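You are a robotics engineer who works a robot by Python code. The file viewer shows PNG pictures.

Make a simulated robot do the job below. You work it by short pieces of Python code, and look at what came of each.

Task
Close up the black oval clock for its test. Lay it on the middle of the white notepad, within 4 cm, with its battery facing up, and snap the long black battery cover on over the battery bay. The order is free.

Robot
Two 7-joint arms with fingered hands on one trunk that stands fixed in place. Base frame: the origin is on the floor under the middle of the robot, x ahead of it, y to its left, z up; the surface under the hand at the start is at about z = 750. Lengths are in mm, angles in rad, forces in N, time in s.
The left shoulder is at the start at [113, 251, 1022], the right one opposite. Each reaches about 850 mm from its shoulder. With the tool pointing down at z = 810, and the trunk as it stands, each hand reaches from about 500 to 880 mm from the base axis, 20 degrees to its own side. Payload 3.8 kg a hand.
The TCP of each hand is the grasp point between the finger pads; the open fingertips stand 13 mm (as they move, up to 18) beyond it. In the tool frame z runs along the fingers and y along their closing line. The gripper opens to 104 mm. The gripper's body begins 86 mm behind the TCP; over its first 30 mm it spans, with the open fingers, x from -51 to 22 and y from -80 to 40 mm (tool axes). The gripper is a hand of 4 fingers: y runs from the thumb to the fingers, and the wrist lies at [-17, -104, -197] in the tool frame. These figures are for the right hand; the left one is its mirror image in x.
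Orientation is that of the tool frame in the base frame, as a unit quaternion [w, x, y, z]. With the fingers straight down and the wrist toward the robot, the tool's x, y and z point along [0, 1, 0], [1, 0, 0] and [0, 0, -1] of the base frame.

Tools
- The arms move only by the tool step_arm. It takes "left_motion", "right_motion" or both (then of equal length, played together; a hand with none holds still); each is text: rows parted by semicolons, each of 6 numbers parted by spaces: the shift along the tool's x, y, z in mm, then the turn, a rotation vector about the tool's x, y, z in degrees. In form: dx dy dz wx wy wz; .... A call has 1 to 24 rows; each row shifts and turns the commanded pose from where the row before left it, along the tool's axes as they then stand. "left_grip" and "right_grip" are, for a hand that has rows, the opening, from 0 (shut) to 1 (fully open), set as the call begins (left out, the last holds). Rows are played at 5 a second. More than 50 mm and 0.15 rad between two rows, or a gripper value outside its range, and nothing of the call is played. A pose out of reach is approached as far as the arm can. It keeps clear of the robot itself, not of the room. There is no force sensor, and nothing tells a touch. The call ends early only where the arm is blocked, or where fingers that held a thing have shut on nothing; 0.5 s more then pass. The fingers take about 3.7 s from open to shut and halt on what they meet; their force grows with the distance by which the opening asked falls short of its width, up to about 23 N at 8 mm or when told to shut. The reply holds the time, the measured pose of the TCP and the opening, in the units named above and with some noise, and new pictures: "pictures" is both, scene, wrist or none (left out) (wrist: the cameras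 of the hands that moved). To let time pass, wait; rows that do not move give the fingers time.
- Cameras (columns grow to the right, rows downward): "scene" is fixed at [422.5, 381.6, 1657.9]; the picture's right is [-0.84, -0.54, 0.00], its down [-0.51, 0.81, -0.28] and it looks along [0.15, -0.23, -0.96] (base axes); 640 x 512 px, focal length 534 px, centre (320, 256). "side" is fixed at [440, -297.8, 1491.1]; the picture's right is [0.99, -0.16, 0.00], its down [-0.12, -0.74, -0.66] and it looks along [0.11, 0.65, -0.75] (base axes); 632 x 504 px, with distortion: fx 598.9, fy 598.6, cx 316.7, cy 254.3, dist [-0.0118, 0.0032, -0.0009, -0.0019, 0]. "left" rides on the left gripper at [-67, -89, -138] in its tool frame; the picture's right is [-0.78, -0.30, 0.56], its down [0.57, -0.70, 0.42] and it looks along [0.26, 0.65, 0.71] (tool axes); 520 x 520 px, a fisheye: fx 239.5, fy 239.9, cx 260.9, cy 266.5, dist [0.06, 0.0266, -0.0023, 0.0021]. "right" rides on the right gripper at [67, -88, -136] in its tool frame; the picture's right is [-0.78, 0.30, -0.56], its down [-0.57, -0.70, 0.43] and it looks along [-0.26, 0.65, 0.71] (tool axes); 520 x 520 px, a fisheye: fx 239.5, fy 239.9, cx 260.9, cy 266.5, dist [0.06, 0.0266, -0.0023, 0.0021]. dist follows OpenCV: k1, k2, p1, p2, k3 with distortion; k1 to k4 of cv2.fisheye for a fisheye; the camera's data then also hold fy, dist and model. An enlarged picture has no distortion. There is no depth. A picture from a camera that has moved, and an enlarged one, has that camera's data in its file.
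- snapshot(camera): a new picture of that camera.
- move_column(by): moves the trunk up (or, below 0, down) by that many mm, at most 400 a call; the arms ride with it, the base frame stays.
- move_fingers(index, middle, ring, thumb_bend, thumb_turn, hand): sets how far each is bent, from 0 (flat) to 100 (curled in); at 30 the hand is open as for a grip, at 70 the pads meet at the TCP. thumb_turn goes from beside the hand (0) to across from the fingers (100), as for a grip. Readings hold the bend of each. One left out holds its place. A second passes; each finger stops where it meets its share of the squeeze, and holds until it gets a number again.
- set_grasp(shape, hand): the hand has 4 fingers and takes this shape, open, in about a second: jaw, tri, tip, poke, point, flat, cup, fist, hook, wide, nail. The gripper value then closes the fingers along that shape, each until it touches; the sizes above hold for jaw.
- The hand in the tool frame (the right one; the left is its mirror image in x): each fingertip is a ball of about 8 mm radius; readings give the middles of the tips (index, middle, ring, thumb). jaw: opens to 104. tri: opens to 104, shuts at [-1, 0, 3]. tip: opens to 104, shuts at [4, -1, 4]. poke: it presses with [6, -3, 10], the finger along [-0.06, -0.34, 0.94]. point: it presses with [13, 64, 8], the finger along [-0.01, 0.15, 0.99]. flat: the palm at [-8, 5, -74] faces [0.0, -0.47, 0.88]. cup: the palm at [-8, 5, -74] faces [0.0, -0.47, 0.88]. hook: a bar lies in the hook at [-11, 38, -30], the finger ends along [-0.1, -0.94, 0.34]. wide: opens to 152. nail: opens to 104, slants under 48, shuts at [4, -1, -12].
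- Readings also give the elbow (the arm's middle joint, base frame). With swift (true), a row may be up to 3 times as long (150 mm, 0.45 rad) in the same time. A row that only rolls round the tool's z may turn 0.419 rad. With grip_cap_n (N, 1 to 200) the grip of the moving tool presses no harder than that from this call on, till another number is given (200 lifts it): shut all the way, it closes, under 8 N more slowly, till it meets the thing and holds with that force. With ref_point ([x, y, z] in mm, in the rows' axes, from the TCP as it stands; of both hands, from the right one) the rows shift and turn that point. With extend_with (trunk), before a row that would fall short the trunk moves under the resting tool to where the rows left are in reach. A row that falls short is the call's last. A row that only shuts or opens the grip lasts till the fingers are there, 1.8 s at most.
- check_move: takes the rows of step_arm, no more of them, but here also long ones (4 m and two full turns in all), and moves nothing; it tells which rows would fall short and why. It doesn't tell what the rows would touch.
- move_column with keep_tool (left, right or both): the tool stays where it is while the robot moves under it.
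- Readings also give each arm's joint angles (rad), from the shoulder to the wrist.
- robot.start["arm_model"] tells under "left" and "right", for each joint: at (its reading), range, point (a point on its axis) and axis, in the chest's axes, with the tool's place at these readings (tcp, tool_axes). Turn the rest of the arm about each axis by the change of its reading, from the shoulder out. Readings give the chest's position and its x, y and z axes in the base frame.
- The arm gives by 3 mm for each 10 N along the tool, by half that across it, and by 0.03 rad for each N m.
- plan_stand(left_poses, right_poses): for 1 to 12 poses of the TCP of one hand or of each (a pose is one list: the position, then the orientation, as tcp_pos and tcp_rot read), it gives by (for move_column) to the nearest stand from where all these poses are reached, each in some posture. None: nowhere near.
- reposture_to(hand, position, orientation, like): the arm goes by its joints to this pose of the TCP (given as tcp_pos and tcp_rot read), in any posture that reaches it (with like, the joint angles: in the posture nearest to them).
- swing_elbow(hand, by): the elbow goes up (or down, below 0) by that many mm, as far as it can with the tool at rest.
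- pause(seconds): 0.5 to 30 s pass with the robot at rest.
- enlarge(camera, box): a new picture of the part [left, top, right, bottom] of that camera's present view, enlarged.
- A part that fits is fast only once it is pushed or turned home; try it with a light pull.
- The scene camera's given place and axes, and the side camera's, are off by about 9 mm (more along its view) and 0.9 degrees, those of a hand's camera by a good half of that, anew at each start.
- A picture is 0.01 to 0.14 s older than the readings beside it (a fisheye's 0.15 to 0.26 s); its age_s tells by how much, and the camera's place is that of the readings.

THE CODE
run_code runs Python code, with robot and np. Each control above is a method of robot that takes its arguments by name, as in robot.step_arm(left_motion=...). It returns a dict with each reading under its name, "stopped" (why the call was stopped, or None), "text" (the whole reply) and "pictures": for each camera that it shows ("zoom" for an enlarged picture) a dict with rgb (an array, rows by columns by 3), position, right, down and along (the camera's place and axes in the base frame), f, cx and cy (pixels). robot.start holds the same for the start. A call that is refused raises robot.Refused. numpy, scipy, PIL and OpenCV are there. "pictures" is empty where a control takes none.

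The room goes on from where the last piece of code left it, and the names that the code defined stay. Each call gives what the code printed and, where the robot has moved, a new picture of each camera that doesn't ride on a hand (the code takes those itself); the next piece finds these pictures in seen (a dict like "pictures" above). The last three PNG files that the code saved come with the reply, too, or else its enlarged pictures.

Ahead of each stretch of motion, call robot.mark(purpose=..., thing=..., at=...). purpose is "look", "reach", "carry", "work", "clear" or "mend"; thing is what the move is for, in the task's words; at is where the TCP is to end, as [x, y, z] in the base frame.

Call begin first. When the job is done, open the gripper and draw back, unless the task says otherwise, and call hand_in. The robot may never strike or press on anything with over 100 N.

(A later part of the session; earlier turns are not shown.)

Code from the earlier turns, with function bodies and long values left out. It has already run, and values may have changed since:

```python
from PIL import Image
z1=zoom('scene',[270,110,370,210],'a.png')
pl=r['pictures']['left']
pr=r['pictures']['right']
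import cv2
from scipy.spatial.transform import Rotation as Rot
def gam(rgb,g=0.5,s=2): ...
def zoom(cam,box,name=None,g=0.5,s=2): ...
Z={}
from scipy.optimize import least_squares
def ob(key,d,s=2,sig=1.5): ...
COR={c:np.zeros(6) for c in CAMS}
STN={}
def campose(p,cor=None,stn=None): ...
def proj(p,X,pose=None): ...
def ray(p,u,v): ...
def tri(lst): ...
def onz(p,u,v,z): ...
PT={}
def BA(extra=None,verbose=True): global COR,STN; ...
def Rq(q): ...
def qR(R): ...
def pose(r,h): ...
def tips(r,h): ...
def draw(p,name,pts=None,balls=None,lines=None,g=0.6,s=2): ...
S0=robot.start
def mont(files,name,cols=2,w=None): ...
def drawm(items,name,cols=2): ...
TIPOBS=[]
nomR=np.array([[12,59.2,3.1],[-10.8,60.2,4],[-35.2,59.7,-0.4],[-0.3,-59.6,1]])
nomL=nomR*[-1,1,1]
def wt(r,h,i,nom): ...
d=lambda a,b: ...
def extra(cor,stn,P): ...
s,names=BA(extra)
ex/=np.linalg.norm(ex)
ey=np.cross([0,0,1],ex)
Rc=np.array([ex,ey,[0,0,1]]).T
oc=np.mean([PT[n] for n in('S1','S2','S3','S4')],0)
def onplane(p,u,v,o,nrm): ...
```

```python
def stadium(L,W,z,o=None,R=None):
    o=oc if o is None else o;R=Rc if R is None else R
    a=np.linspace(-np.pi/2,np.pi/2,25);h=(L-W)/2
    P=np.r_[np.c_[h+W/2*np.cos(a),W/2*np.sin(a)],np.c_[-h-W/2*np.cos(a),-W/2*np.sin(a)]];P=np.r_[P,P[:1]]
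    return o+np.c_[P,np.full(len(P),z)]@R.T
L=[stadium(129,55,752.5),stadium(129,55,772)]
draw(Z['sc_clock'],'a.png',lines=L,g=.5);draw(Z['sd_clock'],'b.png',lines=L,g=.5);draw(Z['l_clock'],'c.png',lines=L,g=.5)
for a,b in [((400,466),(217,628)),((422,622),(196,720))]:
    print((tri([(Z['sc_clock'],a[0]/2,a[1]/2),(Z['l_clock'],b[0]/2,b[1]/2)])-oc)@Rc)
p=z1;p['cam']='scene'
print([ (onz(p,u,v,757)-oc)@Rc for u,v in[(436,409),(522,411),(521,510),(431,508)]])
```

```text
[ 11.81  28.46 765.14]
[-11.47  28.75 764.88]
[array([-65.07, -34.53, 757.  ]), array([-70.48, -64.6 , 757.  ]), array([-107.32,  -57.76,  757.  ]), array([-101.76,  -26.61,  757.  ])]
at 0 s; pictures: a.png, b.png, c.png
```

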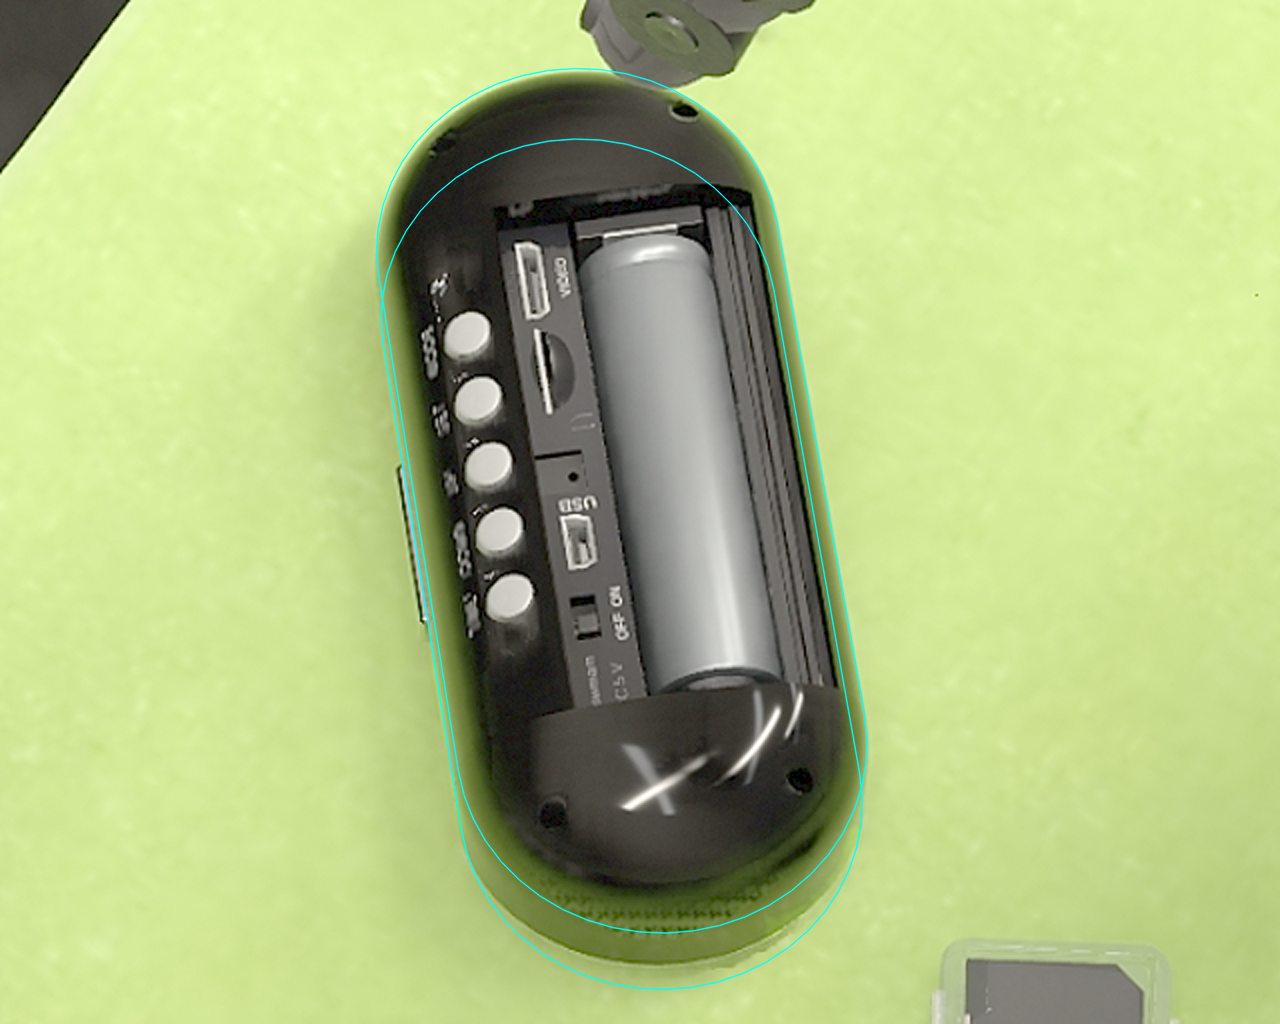

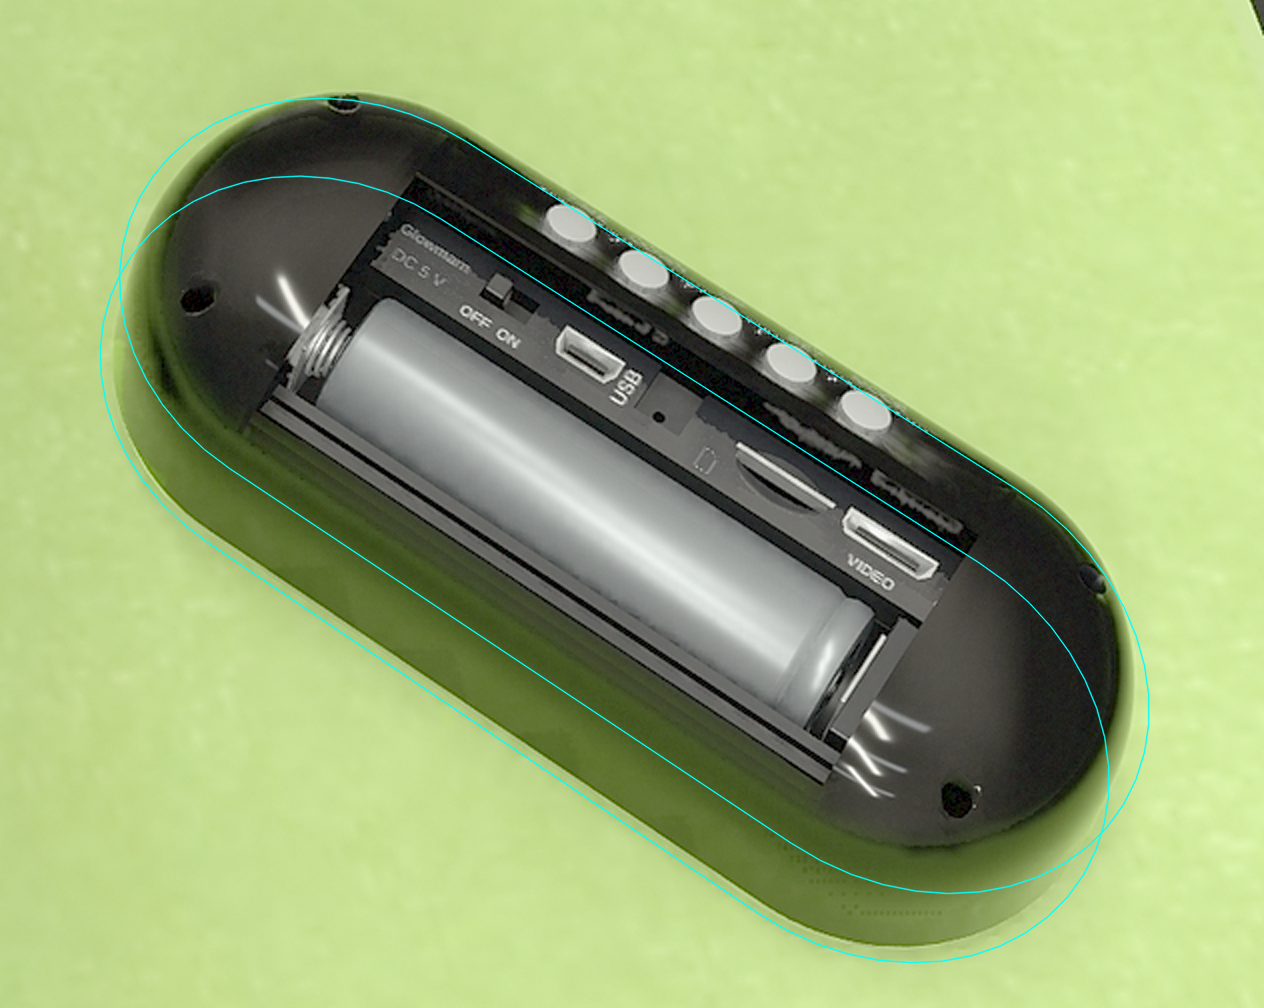

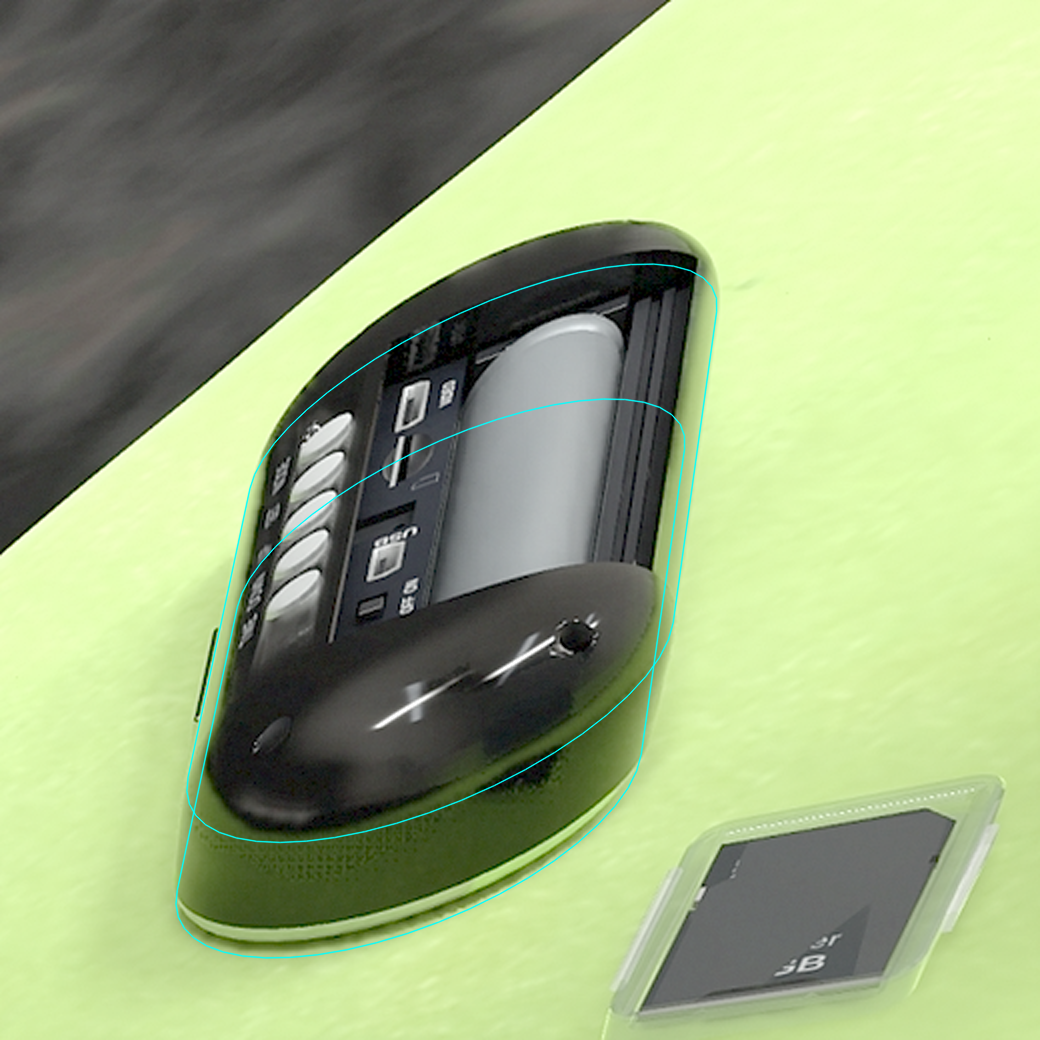

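```python
def Rdown(yaw):
    a=np.radians(yaw);y=np.array([np.cos(a),np.sin(a),0]);z=np.array([0,0,-1.]);return np.array([np.cross(y,z),y,z]).T
NC=np.mean([PT[n] for n in('N1','N2','N3','N4')],0);print(NC)
P_=lambda p,R:[float(x) for x in p]+qR(R)
for yaw in(42,60,90):
    print('right',yaw,robot.plan_stand(right_poses=[P_([679,19,778],Rdown(42)),P_([NC[0],NC[1],783],Rdown(yaw))])['text'])
for yaw in(20,42,60,90):
    print('left',yaw,robot.plan_stand(left_poses=[P_([679,19,778],Rdown(42)),P_([NC[0],NC[1],783],Rdown(yaw))])['text'])
def rows_from(p0,R0,poses):
    out=[]
    for p,R in poses:
        out.append(np.r_[R0.T@(np.array(p)-p0),np.degrees(Rot.from_matrix(R0.T@R).as_rotvec())]);p0,R0=np.array(p,float),R
    return '; '.join(' '.join(f'{x:.3f}' for x in r) for r in out)
p0,R0=pose(S0,'left')
seq=[([511,420,830],Rdown(-6)),([511,420,775],Rdown(-6)),([511,420,840],Rdown(-6)),([620,230,850],Rdown(-30))]
print(robot.check_move(left_motion=rows_from(p0,R0,seq))['text'])
```

```text
[733.71 296.08 757.09]
right 42 by: None
right 60 by: None
right 90 by: None
left 20 by: None
left 42 by: None
left 60 by: None
left 90 by: None
every row is in reach
left fingertips at the last pose, as now bent (base frame): [[664.0, 190.0, 848.0], [676.0, 209.0, 847.0], [688.0, 230.0, 851.0], [567.0, 260.0, 850.0]]
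at 0 s; pictures: scene, side
```

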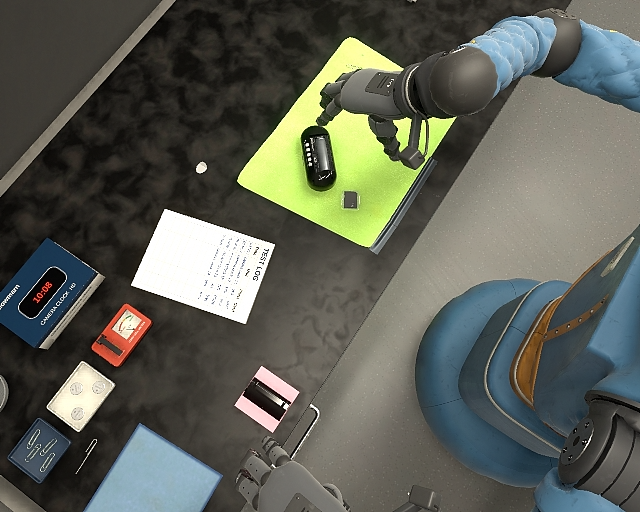

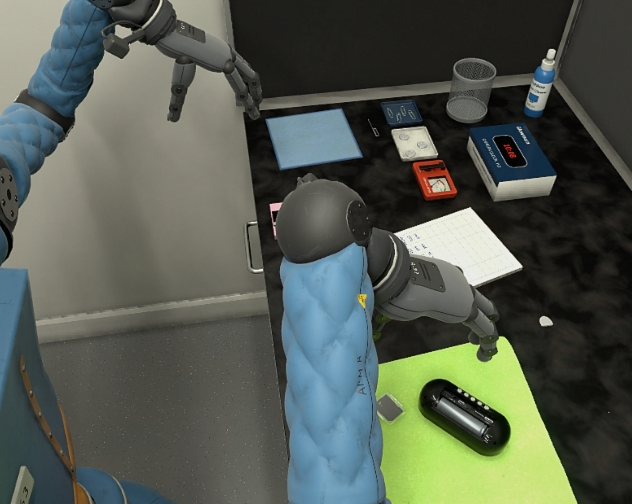

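```python
def ps(h,poses):
    r=robot.plan_stand(**{h+'_poses':[P_(p,R) for p,R in poses]});return r['by']
for h in('left','right'):
    for nm,p in(('clock',[679,19,778]),('pad',[NC[0],NC[1],783]),('cover',[511,420,775])):
        print(h,nm,[(y,ps(h,[(p,Rdown(y))])) for y in(-138,-110,-90,-70,-47,-20,0,20,30,42,60)])
AM=S0['arm_model']
CH=(np.array(S0['chest position']),np.array(S0['chest axes']).T)
def fk(h,q,ch=None):
    m=AM[h];ch=ch or CH
    R=np.eye(3);t=np.zeros(3);pts=[]
    for i in range(7):
        a=np.array(m['axis'][i]);a=a/np.linalg.norm(a);p=np.array(m['point'][i])
        pts.append(R@p+t)
        Ri=Rot.from_rotvec(a*(q[i]-m['at'][i])).as_matrix()
        t=t+R@(p-Ri@p);R=R@Ri
    return ch[0]+ch[1]@(R@np.array(m['tcp'])+t),ch[1]@R@np.array(m['tool_axes']).T,ch[0]+np.array(pts)@ch[1].T
print(fk('left',S0['left_joint angles']))
```

```text
left clock [(-138, None), (-110, -100.0), (-90, -100.0), (-70, -100.0), (-47, -100.0), (-20, 0.0), (0, 100.0), (20, 100.0), (30, 100.0), (42, None), (60, None)]
left pad [(-138, None), (-110, None), (-90, None), (-70, -100.0), (-47, -100.0), (-20, -100.0), (0, -100.0), (20, -100.0), (30, -100.0), (42, -100.0), (60, -100.0)]
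left cover [(-138, -100.0), (-110, -100.0), (-90, 0.0), (-70, 0.0), (-47, 0.0), (-20, 0.0), (0, 0.0), (20, 0.0), (30, 0.0), (42, 0.0), (60, 0.0)]
right clock [(-138, None), (-110, None), (-90, None), (-70, None), (-47, -100.0), (-20, -100.0), (0, -100.0), (20, -100.0), (30, -100.0), (42, -100.0), (60, -100.0)]
right pad [(-138, None), (-110, None), (-90, None), (-70, None), (-47, None), (-20, None), (0, None), (20, None), (30, None), (42, None), (60, None)]
right cover [(-138, None), (-110, None), (-90, None), (-70, None), (-47, None), (-20, None), (0, None), (20, None), (30, None), (42, None), (60, None)]
(array([398.36, 465.8 , 955.66]), array([[ 0.,  1.,  0.],
       [ 1., -0., -0.],
       [-0.,  0., -1.]]), array([[ 112.36,  181.69, 1022.18],
       [ 112.4 ,  250.79, 1022.17],
       [ 110.55,  339.61,  983.91],
       [ 125.83,  556.04,  915.05],
       [ 187.42,  550.81,  993.33],
       [ 293.25,  482.75, 1151.76],
       [ 326.57,  482.72, 1107.94]]))
at 0 s; pictures: scene, side
```

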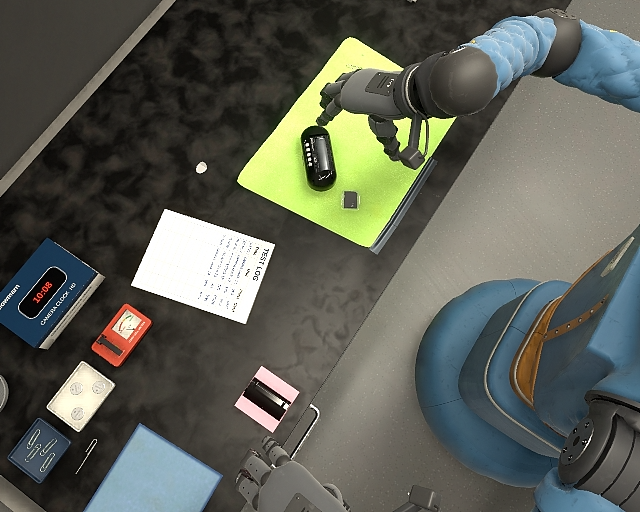

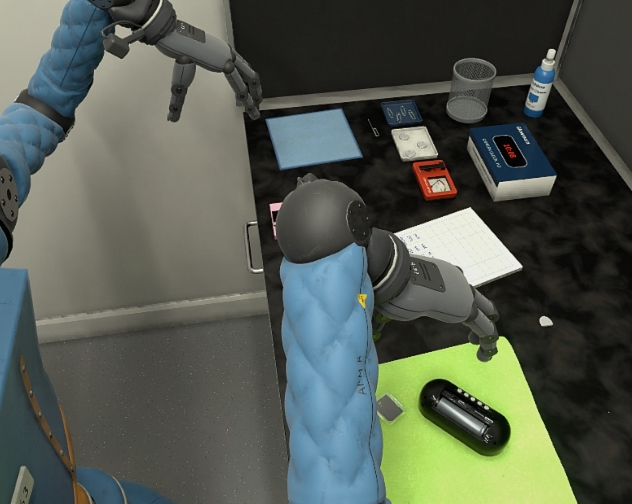

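```python
def ik(h,p,R,q0,ch=None,w=0.5,marg=0.0):
    rg=np.array(AM[h]['range']);mid=rg.mean(1);half=(rg[:,1]-rg[:,0])/2
    def f(q):
        pp,RR,_=fk(h,q,ch)
        return np.r_[pp-p,200*Rot.from_matrix(R.T@RR).as_rotvec(),w*((q-mid)/half)**5,0.02*(q-q0)]
    s=least_squares(f,np.clip(q0,rg[:,0]+marg+1e-3,rg[:,1]-marg-1e-3),bounds=(rg[:,0]+marg,rg[:,1]-marg))
    q=s.x;return q,np.linalg.norm(s.fun[:6]),np.minimum(q-rg[:,0],rg[:,1]-q),fk(h,q,ch)[2][3]
def Rl(yaw,rx=0,ry=0): return Rdown(yaw)@Rot.from_rotvec(np.radians([0,ry,0])).as_matrix()@Rot.from_rotvec(np.radians([rx,0,0])).as_matrix()
qL=np.array(S0['left_joint angles']);qRr=np.array(S0['right_joint angles'])
for nm,p,a in [('clock',[679,19,778],(42,0,0)),('clock',[679,19,778],(42,0,-15)),('clock',[679,19,778],(42,0,-25)),('clock',[679,19,778],(42,0,-35)),('clock',[679,19,778],(42,-10,-15)),('clock',[679,19,778],(30,0,-10)),('clock',[679,19,778],(-47,0,0)),('pad',[734,296,783],(0,0,0)),('pad',[734,296,783],(42,0,-20)),('pad',[734,296,783],(70,0,-20)),('pad',[734,296,783],(90,0,-20)),('pad',[734,296,800],(-47,0,0)),('cover',[511,420,775],(0,0,0))]:
    q,e,m,el=ik('left',np.array(p),Rl(*a),qL);print(nm,a,q,round(e,1),m.argmin(),round(m.min(),2),el,ps('left',[(p,Rl(*a))]))
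p0,R0=pose(S0,'left')
print(robot.check_move(left_motion=rows_from(p0,R0,[([734,296,850],Rdown(0)),([734,296,783],Rdown(0))]))['text'])
p0,R0=pose(S0,'right')
print(robot.check_move(right_motion=rows_from(p0,R0,[([679,19,850],Rdown(42)),([679,19,778],Rdown(42))]))['text'])
```

```text
clock (42, 0, 0) [ 1.87 -0.04 -1.83  1.09  1.12 -1.56  1.91] 0.0 1 0.36 [ 433.48  210.07 1030.96] None
clock (42, 0, -15) [ 1.8   0.15 -1.72  1.39  0.88 -1.5   2.15] 0.0 5 0.51 [ 435.43  268.6  1009.49] 100.0
clock (42, 0, -25) [ 1.63  0.25 -1.54  1.54  0.62 -1.52  2.2 ] 0.0 5 0.49 [426.37 300.36 960.62] 100.0
clock (42, 0, -35) [ 1.26  0.25 -1.15  1.65  0.22 -1.54  2.04] 0.0 5 0.46 [389.38 305.68 863.76] 100.0
clock (42, -10, -15) [ 1.81  0.08 -1.8   1.4   0.78 -1.6   2.26] 0.0 5 0.41 [ 435.94  246.79 1010.76] 0.0
clock (30, 0, -10) [ 1.79  0.17 -1.69  1.39  0.89 -1.44  1.9 ] 0.0 5 0.57 [ 434.73  277.87 1008.05] 100.0
clock (-47, 0, 0) [ 1.52  0.31 -1.22  1.3   1.16 -1.08  0.1 ] 0.0 1 0.71 [416.61 322.99 938.1 ] -100.0
pad (0, 0, 0) [ 1.5   0.73 -1.17  1.34  0.94 -1.14  0.61] 0.0 5 0.86 [362.35 444.27 952.05] -100.0
pad (42, 0, -20) [ 1.5   0.77 -1.27  1.5   0.72 -1.25  1.63] 0.0 5 0.76 [353.34 455.42 952.15] 0.0
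pad (70, 0, -20) [ 1.72  0.62 -1.6   1.4   0.78 -1.5   2.19] 0.0 5 0.5 [390.06 414.7  992.75] -100.0
pad (90, 0, -20) [ 1.13 -0.12 -0.02  1.2  -0.75 -1.74  1.52] 0.0 5 0.27 [378.1  212.13 841.26] -100.0
pad (-47, 0, 0) [ 1.54  0.63 -1.03  0.95  1.54 -1.2  -0.64] 0.0 5 0.81 [380.55 421.49 960.65] -100.0
cover (0, 0, 0) [ 0.2   1.48 -0.06  2.13  1.04 -0.99  0.7 ] 0.0 3 0.38 [140.32 571.76 989.98] 0.0
every row is in reach
left fingertips at the last pose, as now bent (base frame): [[792.0, 284.0, 781.0], [793.0, 307.0, 780.0], [793.0, 331.0, 784.0], [673.0, 296.0, 783.0]]
every row is in reach
right fingertips at the last pose, as now bent (base frame): [[712.0, 68.0, 776.0], [728.0, 51.0, 775.0], [744.0, 33.0, 779.0], [632.0, -21.0, 778.0]]
at 0 s; pictures: scene, side
```

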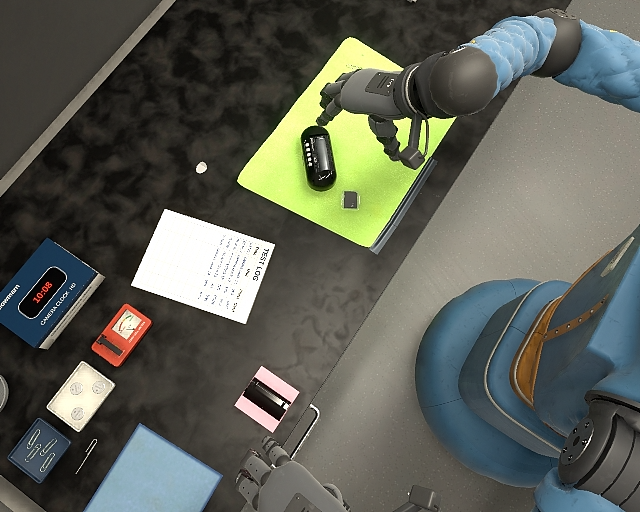

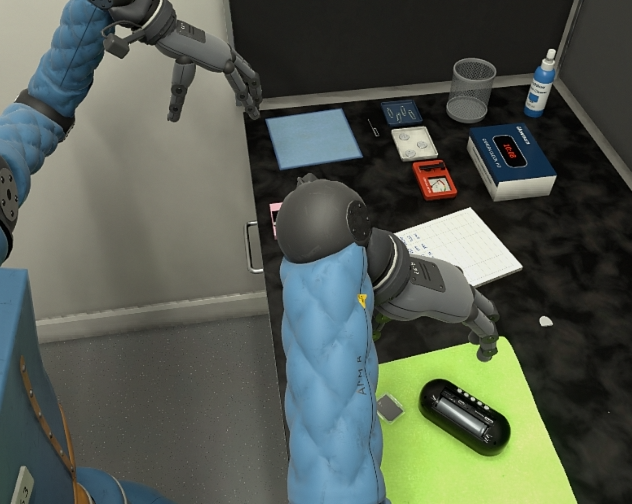

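```python
from scipy.interpolate import CubicSpline
from scipy.spatial.transform import Slerp
CMD={h:pose(S0,h) for h in('left','right')}
CMD={h:(CMD[h][0],Rdown(0)) for h in CMD}
def bez(P,s):
    P=[np.array(p,float) for p in P]
    while len(P)>1: P=[a*(1-s)+b*s for a,b in zip(P[:-1],P[1:])]
    return P[0]
def path(h,p1,R1,n,ctrl=(),rot=(0,1),start=None,ease=0.7):
    p0,R0=start or CMD[h]
    P=[p0]+list(ctrl)+[p1]
    ss=np.linspace(0,1,201);C=np.array([bez(P,s) for s in ss]);L=np.r_[0,np.cumsum(np.linalg.norm(np.diff(C,axis=0),axis=1))]+ss*1e-6;L/=L[-1]
    sl=Slerp([0,1],Rot.from_matrix([R0,R1]));out=[]
    for i in range(1,n+1):
        t=i/n;e=t-ease*np.sin(2*np.pi*t)/(2*np.pi)
        tr=np.clip((t-rot[0])/(rot[1]-rot[0]),0,1);er=np.clip(tr-ease*np.sin(2*np.pi*tr)/(2*np.pi),0,1)
        out.append((bez(P,np.interp(e,L,ss)),sl(er).as_matrix()))
    return out
def chk(**paths):
    for h,ps_ in paths.items():
        rows=np.array([[float(x) for x in r.split()] for r in rows_from(*CMD[h],ps_).split(';')])
        print(h,len(rows),'max',np.linalg.norm(rows[:,:3],axis=1).max().round(1),np.radians(np.linalg.norm(rows[:,3:],axis=1).max()).round(3))
    t=robot.check_move(**{h+'_motion':rows_from(*CMD[h],p) for h,p in paths.items()})['text'];print(t);return t.startswith('every row')
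LOG=[]
def show(r,h='left'):
    p,R=pose(r,h)
    print('t',r['time_s'],'stopped',r['stopped'],h,p,'err',p-CMD[h][0],np.degrees(Rot.from_matrix(R@CMD[h][1].T).as_rotvec()),'gap',r[h+'_finger_gap'],'bend',r[h+'_bend'])
    print(' tips tool',r[h+'_fingertips'],'\n tips base',tips(r,h).round(1).tolist(),'\n q',r[h+'_joint angles'],'elbow',r[h+'_elbow'],'chest',r['chest position'])
def go(paths,**kw):
    r=robot.step_arm(**{h+'_motion':rows_from(*CMD[h],p) for h,p in paths.items()},**kw)
    for h,p in paths.items(): CMD[h]=(np.array(p[-1][0],float),p[-1][1])
    LOG.append(r)
    for h in paths: show(r,h)
    return r
pl_=path('left',[508,421,830],Rl(-5,0,4),12,ctrl=[[490,428,900]])
pr_=path('right',[700,-275,905],Rdown(35),12)
if chk(left=pl_,right=pr_):
    robot.mark(purpose='reach',thing='long black battery cover',at=[511,421,775])
    r=robot.set_grasp(shape='tip',hand='left');show(r)
    r=go(dict(left=pl_,right=pr_),left_grip=0.80)
```

```text
left 12 max 24.0 0.016
right 12 max 45.5 0.085
every row is in reach
left fingertips at the last pose, as now bent (base frame): [[564.0, 404.0, 827.0], [567.0, 427.0, 828.0], [569.0, 450.0, 834.0], [447.0, 426.0, 830.0]]
right fingertips at the last pose, as now bent (base frame): [[738.0, -232.0, 903.0], [752.0, -250.0, 902.0], [765.0, -270.0, 906.0], [648.0, -310.0, 905.0]]
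t 0.9 stopped None left [402.5 466.4 953.1] err [-0.5 -0.1  0.3] [-0.08  0.08  0.  ] gap 98.2 bend [32.0, 90.0, 92.0, 30.0, 98.0]
 tips tool [[-12.0, 57.8, 3.4], [10.3, -4.1, -40.9], [30.0, -7.7, -49.7], [0.5, -59.5, 1.1]] 
 tips base [[460.3, 454.4, 949.6], [398.5, 476.8, 994.0], [394.9, 496.5, 1002.8], [343.0, 466.9, 952.1]] 
 q [0.204, 1.166, 0.899, 2.25, 1.424, -1.885, 0.363] elbow [130.2, 555.9, 914.7] chest [97.2, 1.8, 1025.9]
t 4.6 stopped None left [505.9 421.4 832.4] err [-2.1  0.4  2.4] [-0.18  0.1  -0.03] gap 83.9 bend [39.0, 93.0, 95.0, 38.0, 99.0]
 tips tool [[-10.7, 47.3, 4.5], [10.7, -2.6, -45.9], [29.8, -6.6, -54.0], [-0.8, -49.8, 2.5]] 
 tips base [[552.1, 406.9, 827.1], [504.0, 429.2, 878.9], [501.7, 448.0, 888.3], [456.2, 425.1, 829.9]] 
 q [0.105, 1.45, 0.257, 2.185, 1.164, -1.187, 0.522] elbow [137.7, 573.5, 983.3] chest [97.3, 1.0, 1025.5]
t 4.6 stopped None right [ 697.5 -275.9  906.4] err [-2.5 -0.9  1.4] [ 0.05  0.1  -0.03] gap 103.6 bend [30.0, 30.0, 30.0, 30.0, 98.0]
 tips tool [[12.3, 59.8, 3.7], [-10.9, 60.6, 4.4], [-34.8, 59.7, -0.2], [-0.3, -59.6, 1.0]] 
 tips base [[739.4, -231.5, 902.7], [753.4, -250.1, 901.9], [766.4, -270.2, 906.5], [648.8, -310.3, 905.5]] 
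 q [1.567, 0.723, -0.841, 1.356, 1.309, -1.414, -0.119] elbow [365.0, -446.4, 979.5] chest [97.3, 1.0, 1025.5]
at 5 s; pictures: scene, side
```

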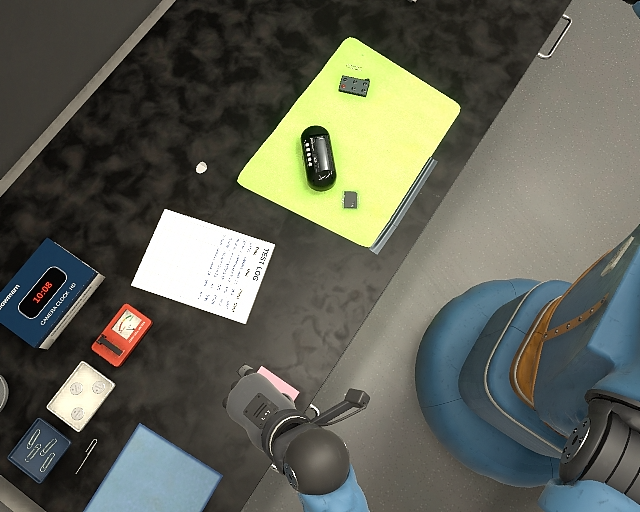

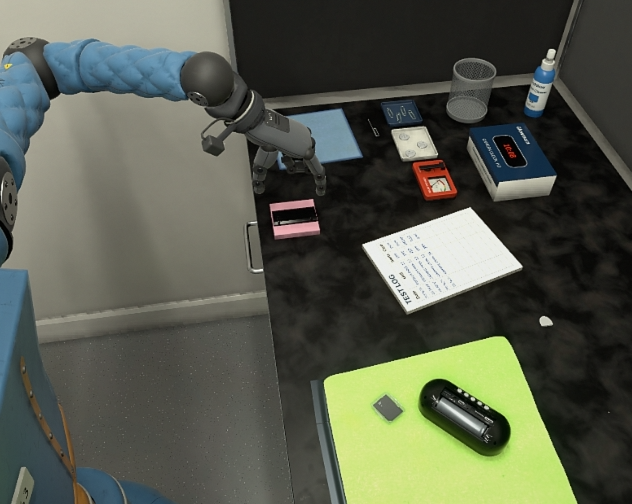

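```python
R1=r
def rawproj(cam,X,r=None):
    p=robot.snapshot(camera=cam)['pictures'][cam];p['cam']=cam
    t,R=campose(p);q=(np.atleast_2d(X)-t)@R
    K=np.array([[p['f'],0,p['cx']],[0,p.get('fy',p['f']),p['cy']],[0,0,1.]])
    if p.get('model')=='fisheye': uv=cv2.fisheye.projectPoints(q.reshape(-1,1,3),np.zeros(3),np.zeros(3),K,np.array(p['dist']))[0]
    else: uv=cv2.projectPoints(q,np.zeros(3),np.zeros(3),K,np.array(p.get('dist',np.zeros(5))))[0]
    return uv.reshape(-1,2),p
def zat(key,cam,X,stn,pad=6,name=None,g=.5,mn=24):
    uv,p=rawproj(cam,np.array(X,float));H,W=p['rgb'].shape[:2]
    lo=uv.min(0)-pad;hi=uv.max(0)+pad;c=(lo+hi)/2;h=np.maximum((hi-lo)/2,mn/2)
    box=np.r_[np.maximum(c-h,0),np.minimum(c+h,[W,H])]
    Z[key]=zoom(cam,np.round(box),name,g=g);Z[key]['stn']=cam+str(stn) if cam in('left','right') else cam+'0'
    return Z[key]
pk=[PT[n] for n in('P1','P2','P3','P4','P2b')]
zat('l1_cover','left',pk,1,name='a.png',g=.45)
zat('sd1_cover','side',pk+list(tips(R1,'left')[[0,3]]),1,pad=10)
draw(Z['sd1_cover'],'b.png',balls=tips(R1,'left')[[0,3]])
zat('l1_pad','left',[PT[n] for n in('N1','N2','N3','N4')],1,name='c.png',g=1)
```

```text
at 5 s; pictures: a.png, b.png, c.png
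```

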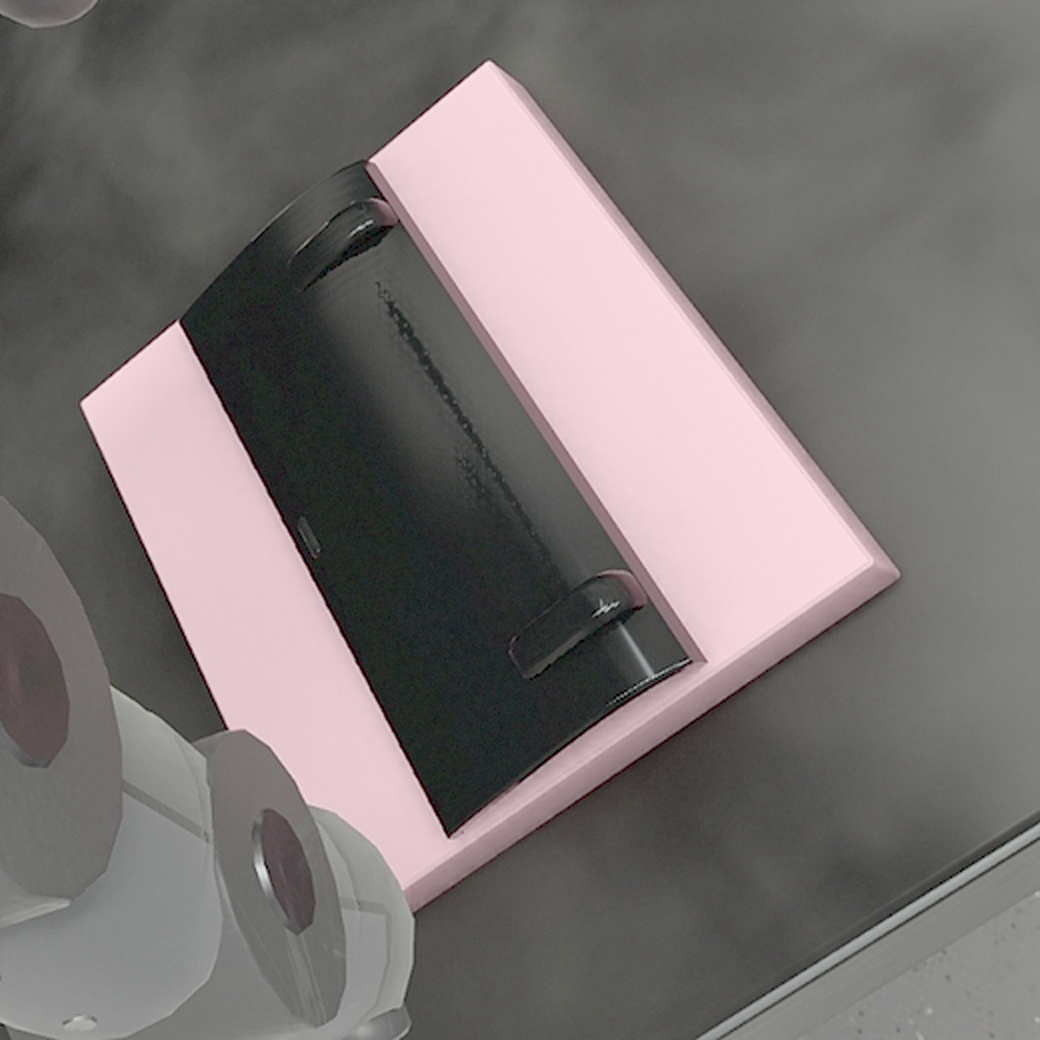

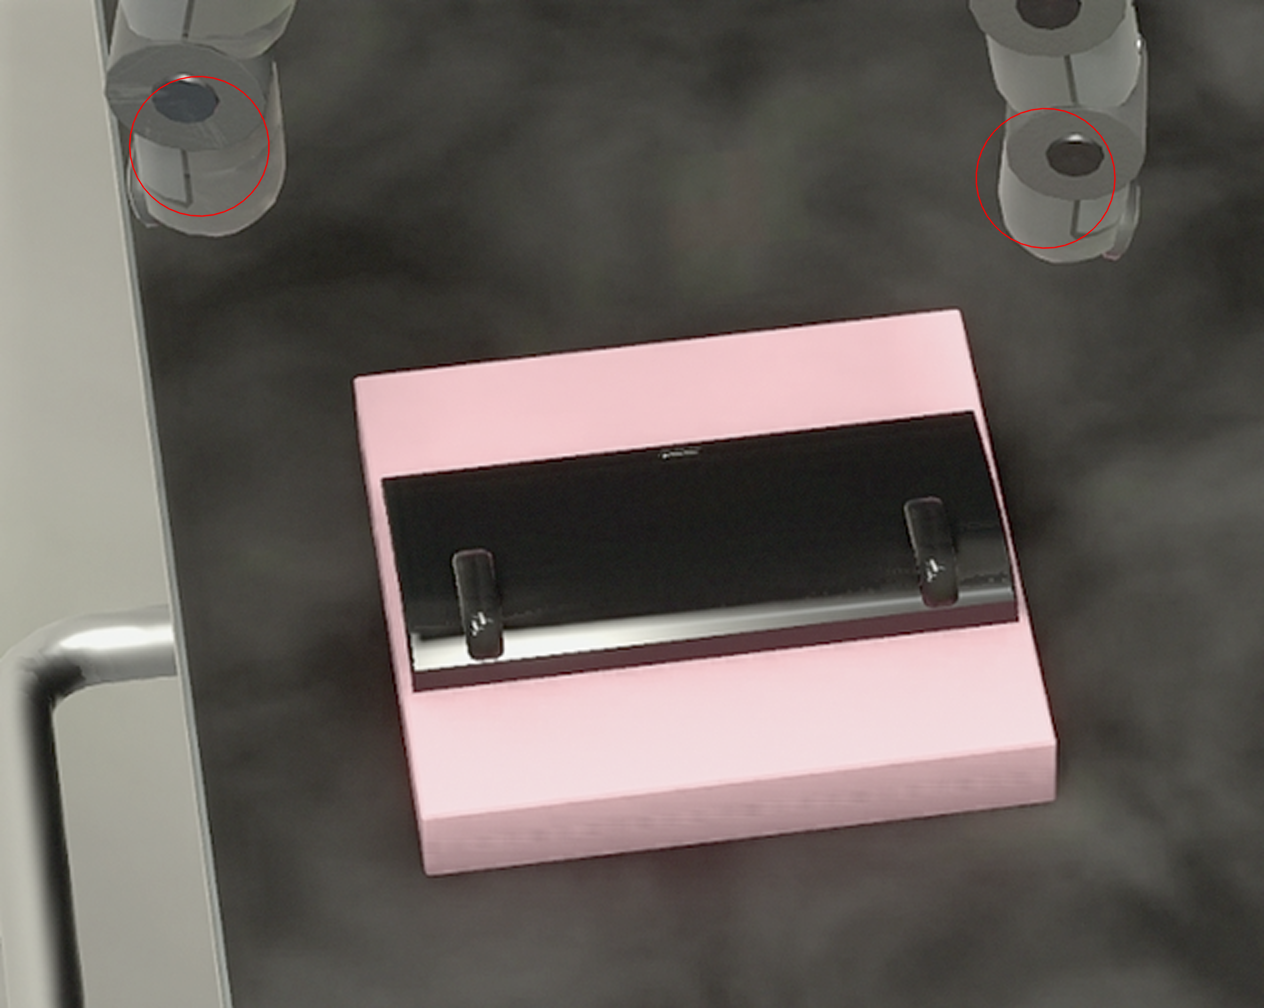

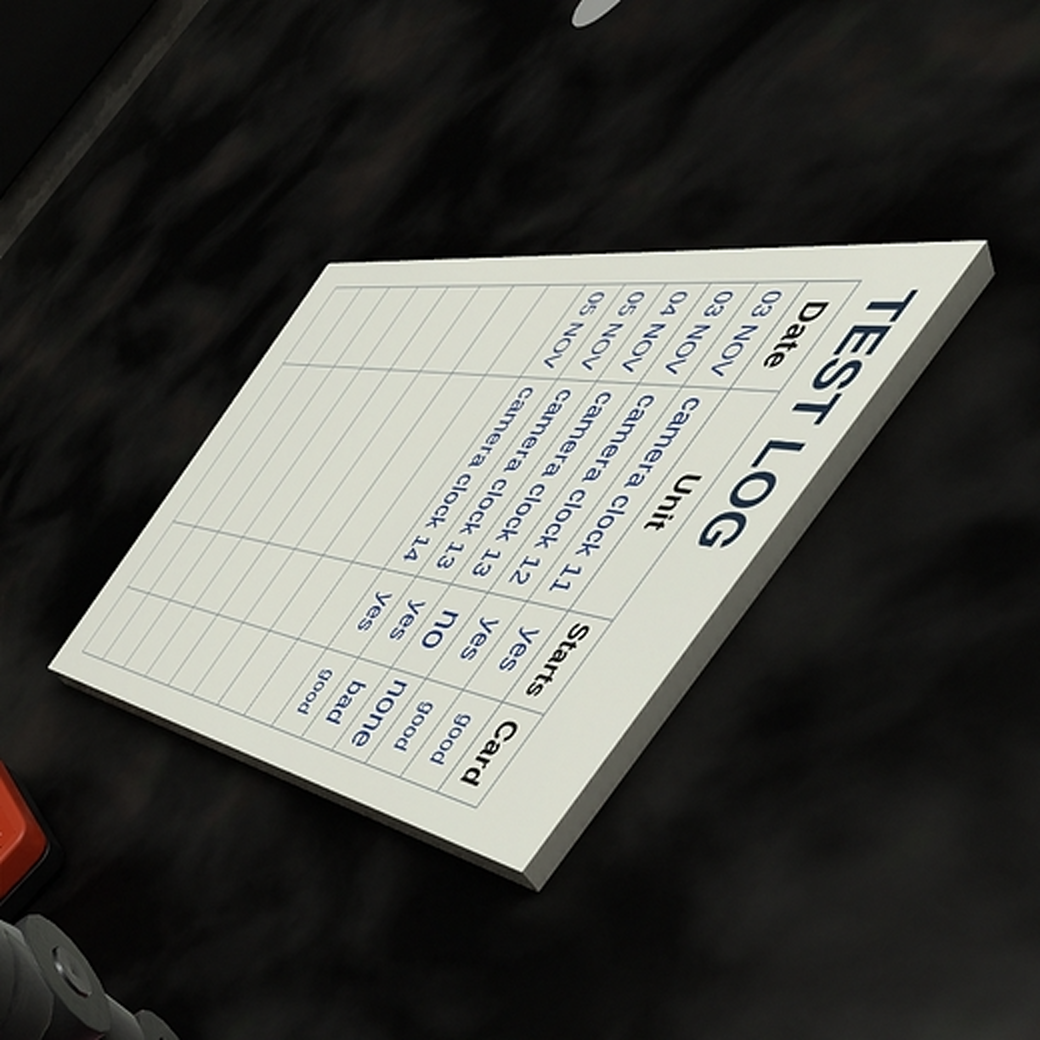

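```python
def camR(p):
    R=np.array([p['right'],p['down'],p['along']]).T;U,_,Vt=np.linalg.svd(R);return U@Vt
MT={}
for h,p in(('left',pl),('right',pr)):
    t,R=pose(S0,h);MT[h]=(R.T@(p['position']-t),R.T@camR(p));print(h,MT[h][0])
def tcp_of(p):
    h=p['cam'];R=camR(p)@MT[h][1].T;return p['position']-R@MT[h][0],R
for k in('l1_cover','l1_pad'):
    t,R=tcp_of(Z[k]);print(t,np.degrees(Rot.from_matrix(R@CMD['left'][1].T).as_rotvec()),Z[k]['age_s'])
ob('l1_cover',dict(P1=(490,59),P2=(873,562),P2b=(901,575),P4=(79,404),C1=(364,161),C2=(707,661),C3=(449,837),C4=(179,319)),sig=3)
ob('sd1_cover',dict(P1=(1056,738),P2=(422,817),P2b=(427,877),P3=(354,378),P4=(960,309),C1=(1018,620),C2=(414,692),C3=(382,478),C4=(973,410)),sig=2.5)
ob('l1_pad',dict(N1=(329,263),N2=(987,240),N3=(523,873),N4=(48,667),G1=(335,288),G2=(861,280),G3=(477,806),G4=(82,653)))
s,names=BA(extra)
print(np.array(extra(COR,STN,PT)).reshape(-1,2).T)
for n in names:
    if n[0] in 'CP': print(n,PT[n])
zat('r1_clock','right',stadium(126,55,765),1,name='a.png')
zat('r1_pad','right',[PT[n] for n in('N1','N2','N3','N4')],1,name='b.png',g=1)
zat('l1_clock','left',stadium(126,55,765),1,name='c.png')
print(tcp_of(Z['r1_clock'])[0])
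```

```text
left [ -66.49  -89.39 -137.68]
right [  67.81  -89.89 -135.17]
[505.27 420.8  831.8 ] [-0.29  0.28 -0.12] 0.193
[505.27 420.8  831.8 ] [-0.29  0.28 -0.12] 0.193
scene [-12.73  -6.93  -0.56] [-0.5  -0.12 -1.49]
side [3.43 4.66 4.39] [-0.   -0.65  0.01]
left [-2.84 -4.38  7.31] [-0.22 -0.24  0.07]
right [  9.84  -0.79 -12.88] [ 0.17 -0.3  -0.08]
left0 [-0.06  0.38 -0.33] [-0.04  0.02  0.04]
left1 [ 0.17 -0.8   0.31] [ 0.05 -0.02 -0.06]
right0 [-0.05  0.08 -0.15] [-0.01 -0.02  0.01]
rms 0.5086319143302256
big ('sd1_cover', 'C1') [ 0.75 -2.69]
[[ 0.21  0.82 -0.57 -2.86  0.11 -0.65  1.83 -0.04 -0.4  -0.6   0.09  0.62 -0.42 -0.18]
 [ 0.74 -0.49  0.4   0.1   0.71 -0.51 -0.95 -0.45  0.58  0.09 -0.06 -2.33 -0.74  1.28]]
C1 [547.44 402.6  761.15]
C2 [473.95 402.56 760.06]
C3 [473.64 437.21 761.97]
C4 [547.05 437.26 761.87]
P1 [548.26 381.54 760.39]
P2 [472.52 381.58 760.43]
P2b [472.54 381.54 750.18]
P3 [472.3  457.14 760.4 ]
P4 [548.19 457.38 760.28]
[ 698.62 -274.65  908.26]
at 5 s; pictures: a.png, b.png, c.png
```

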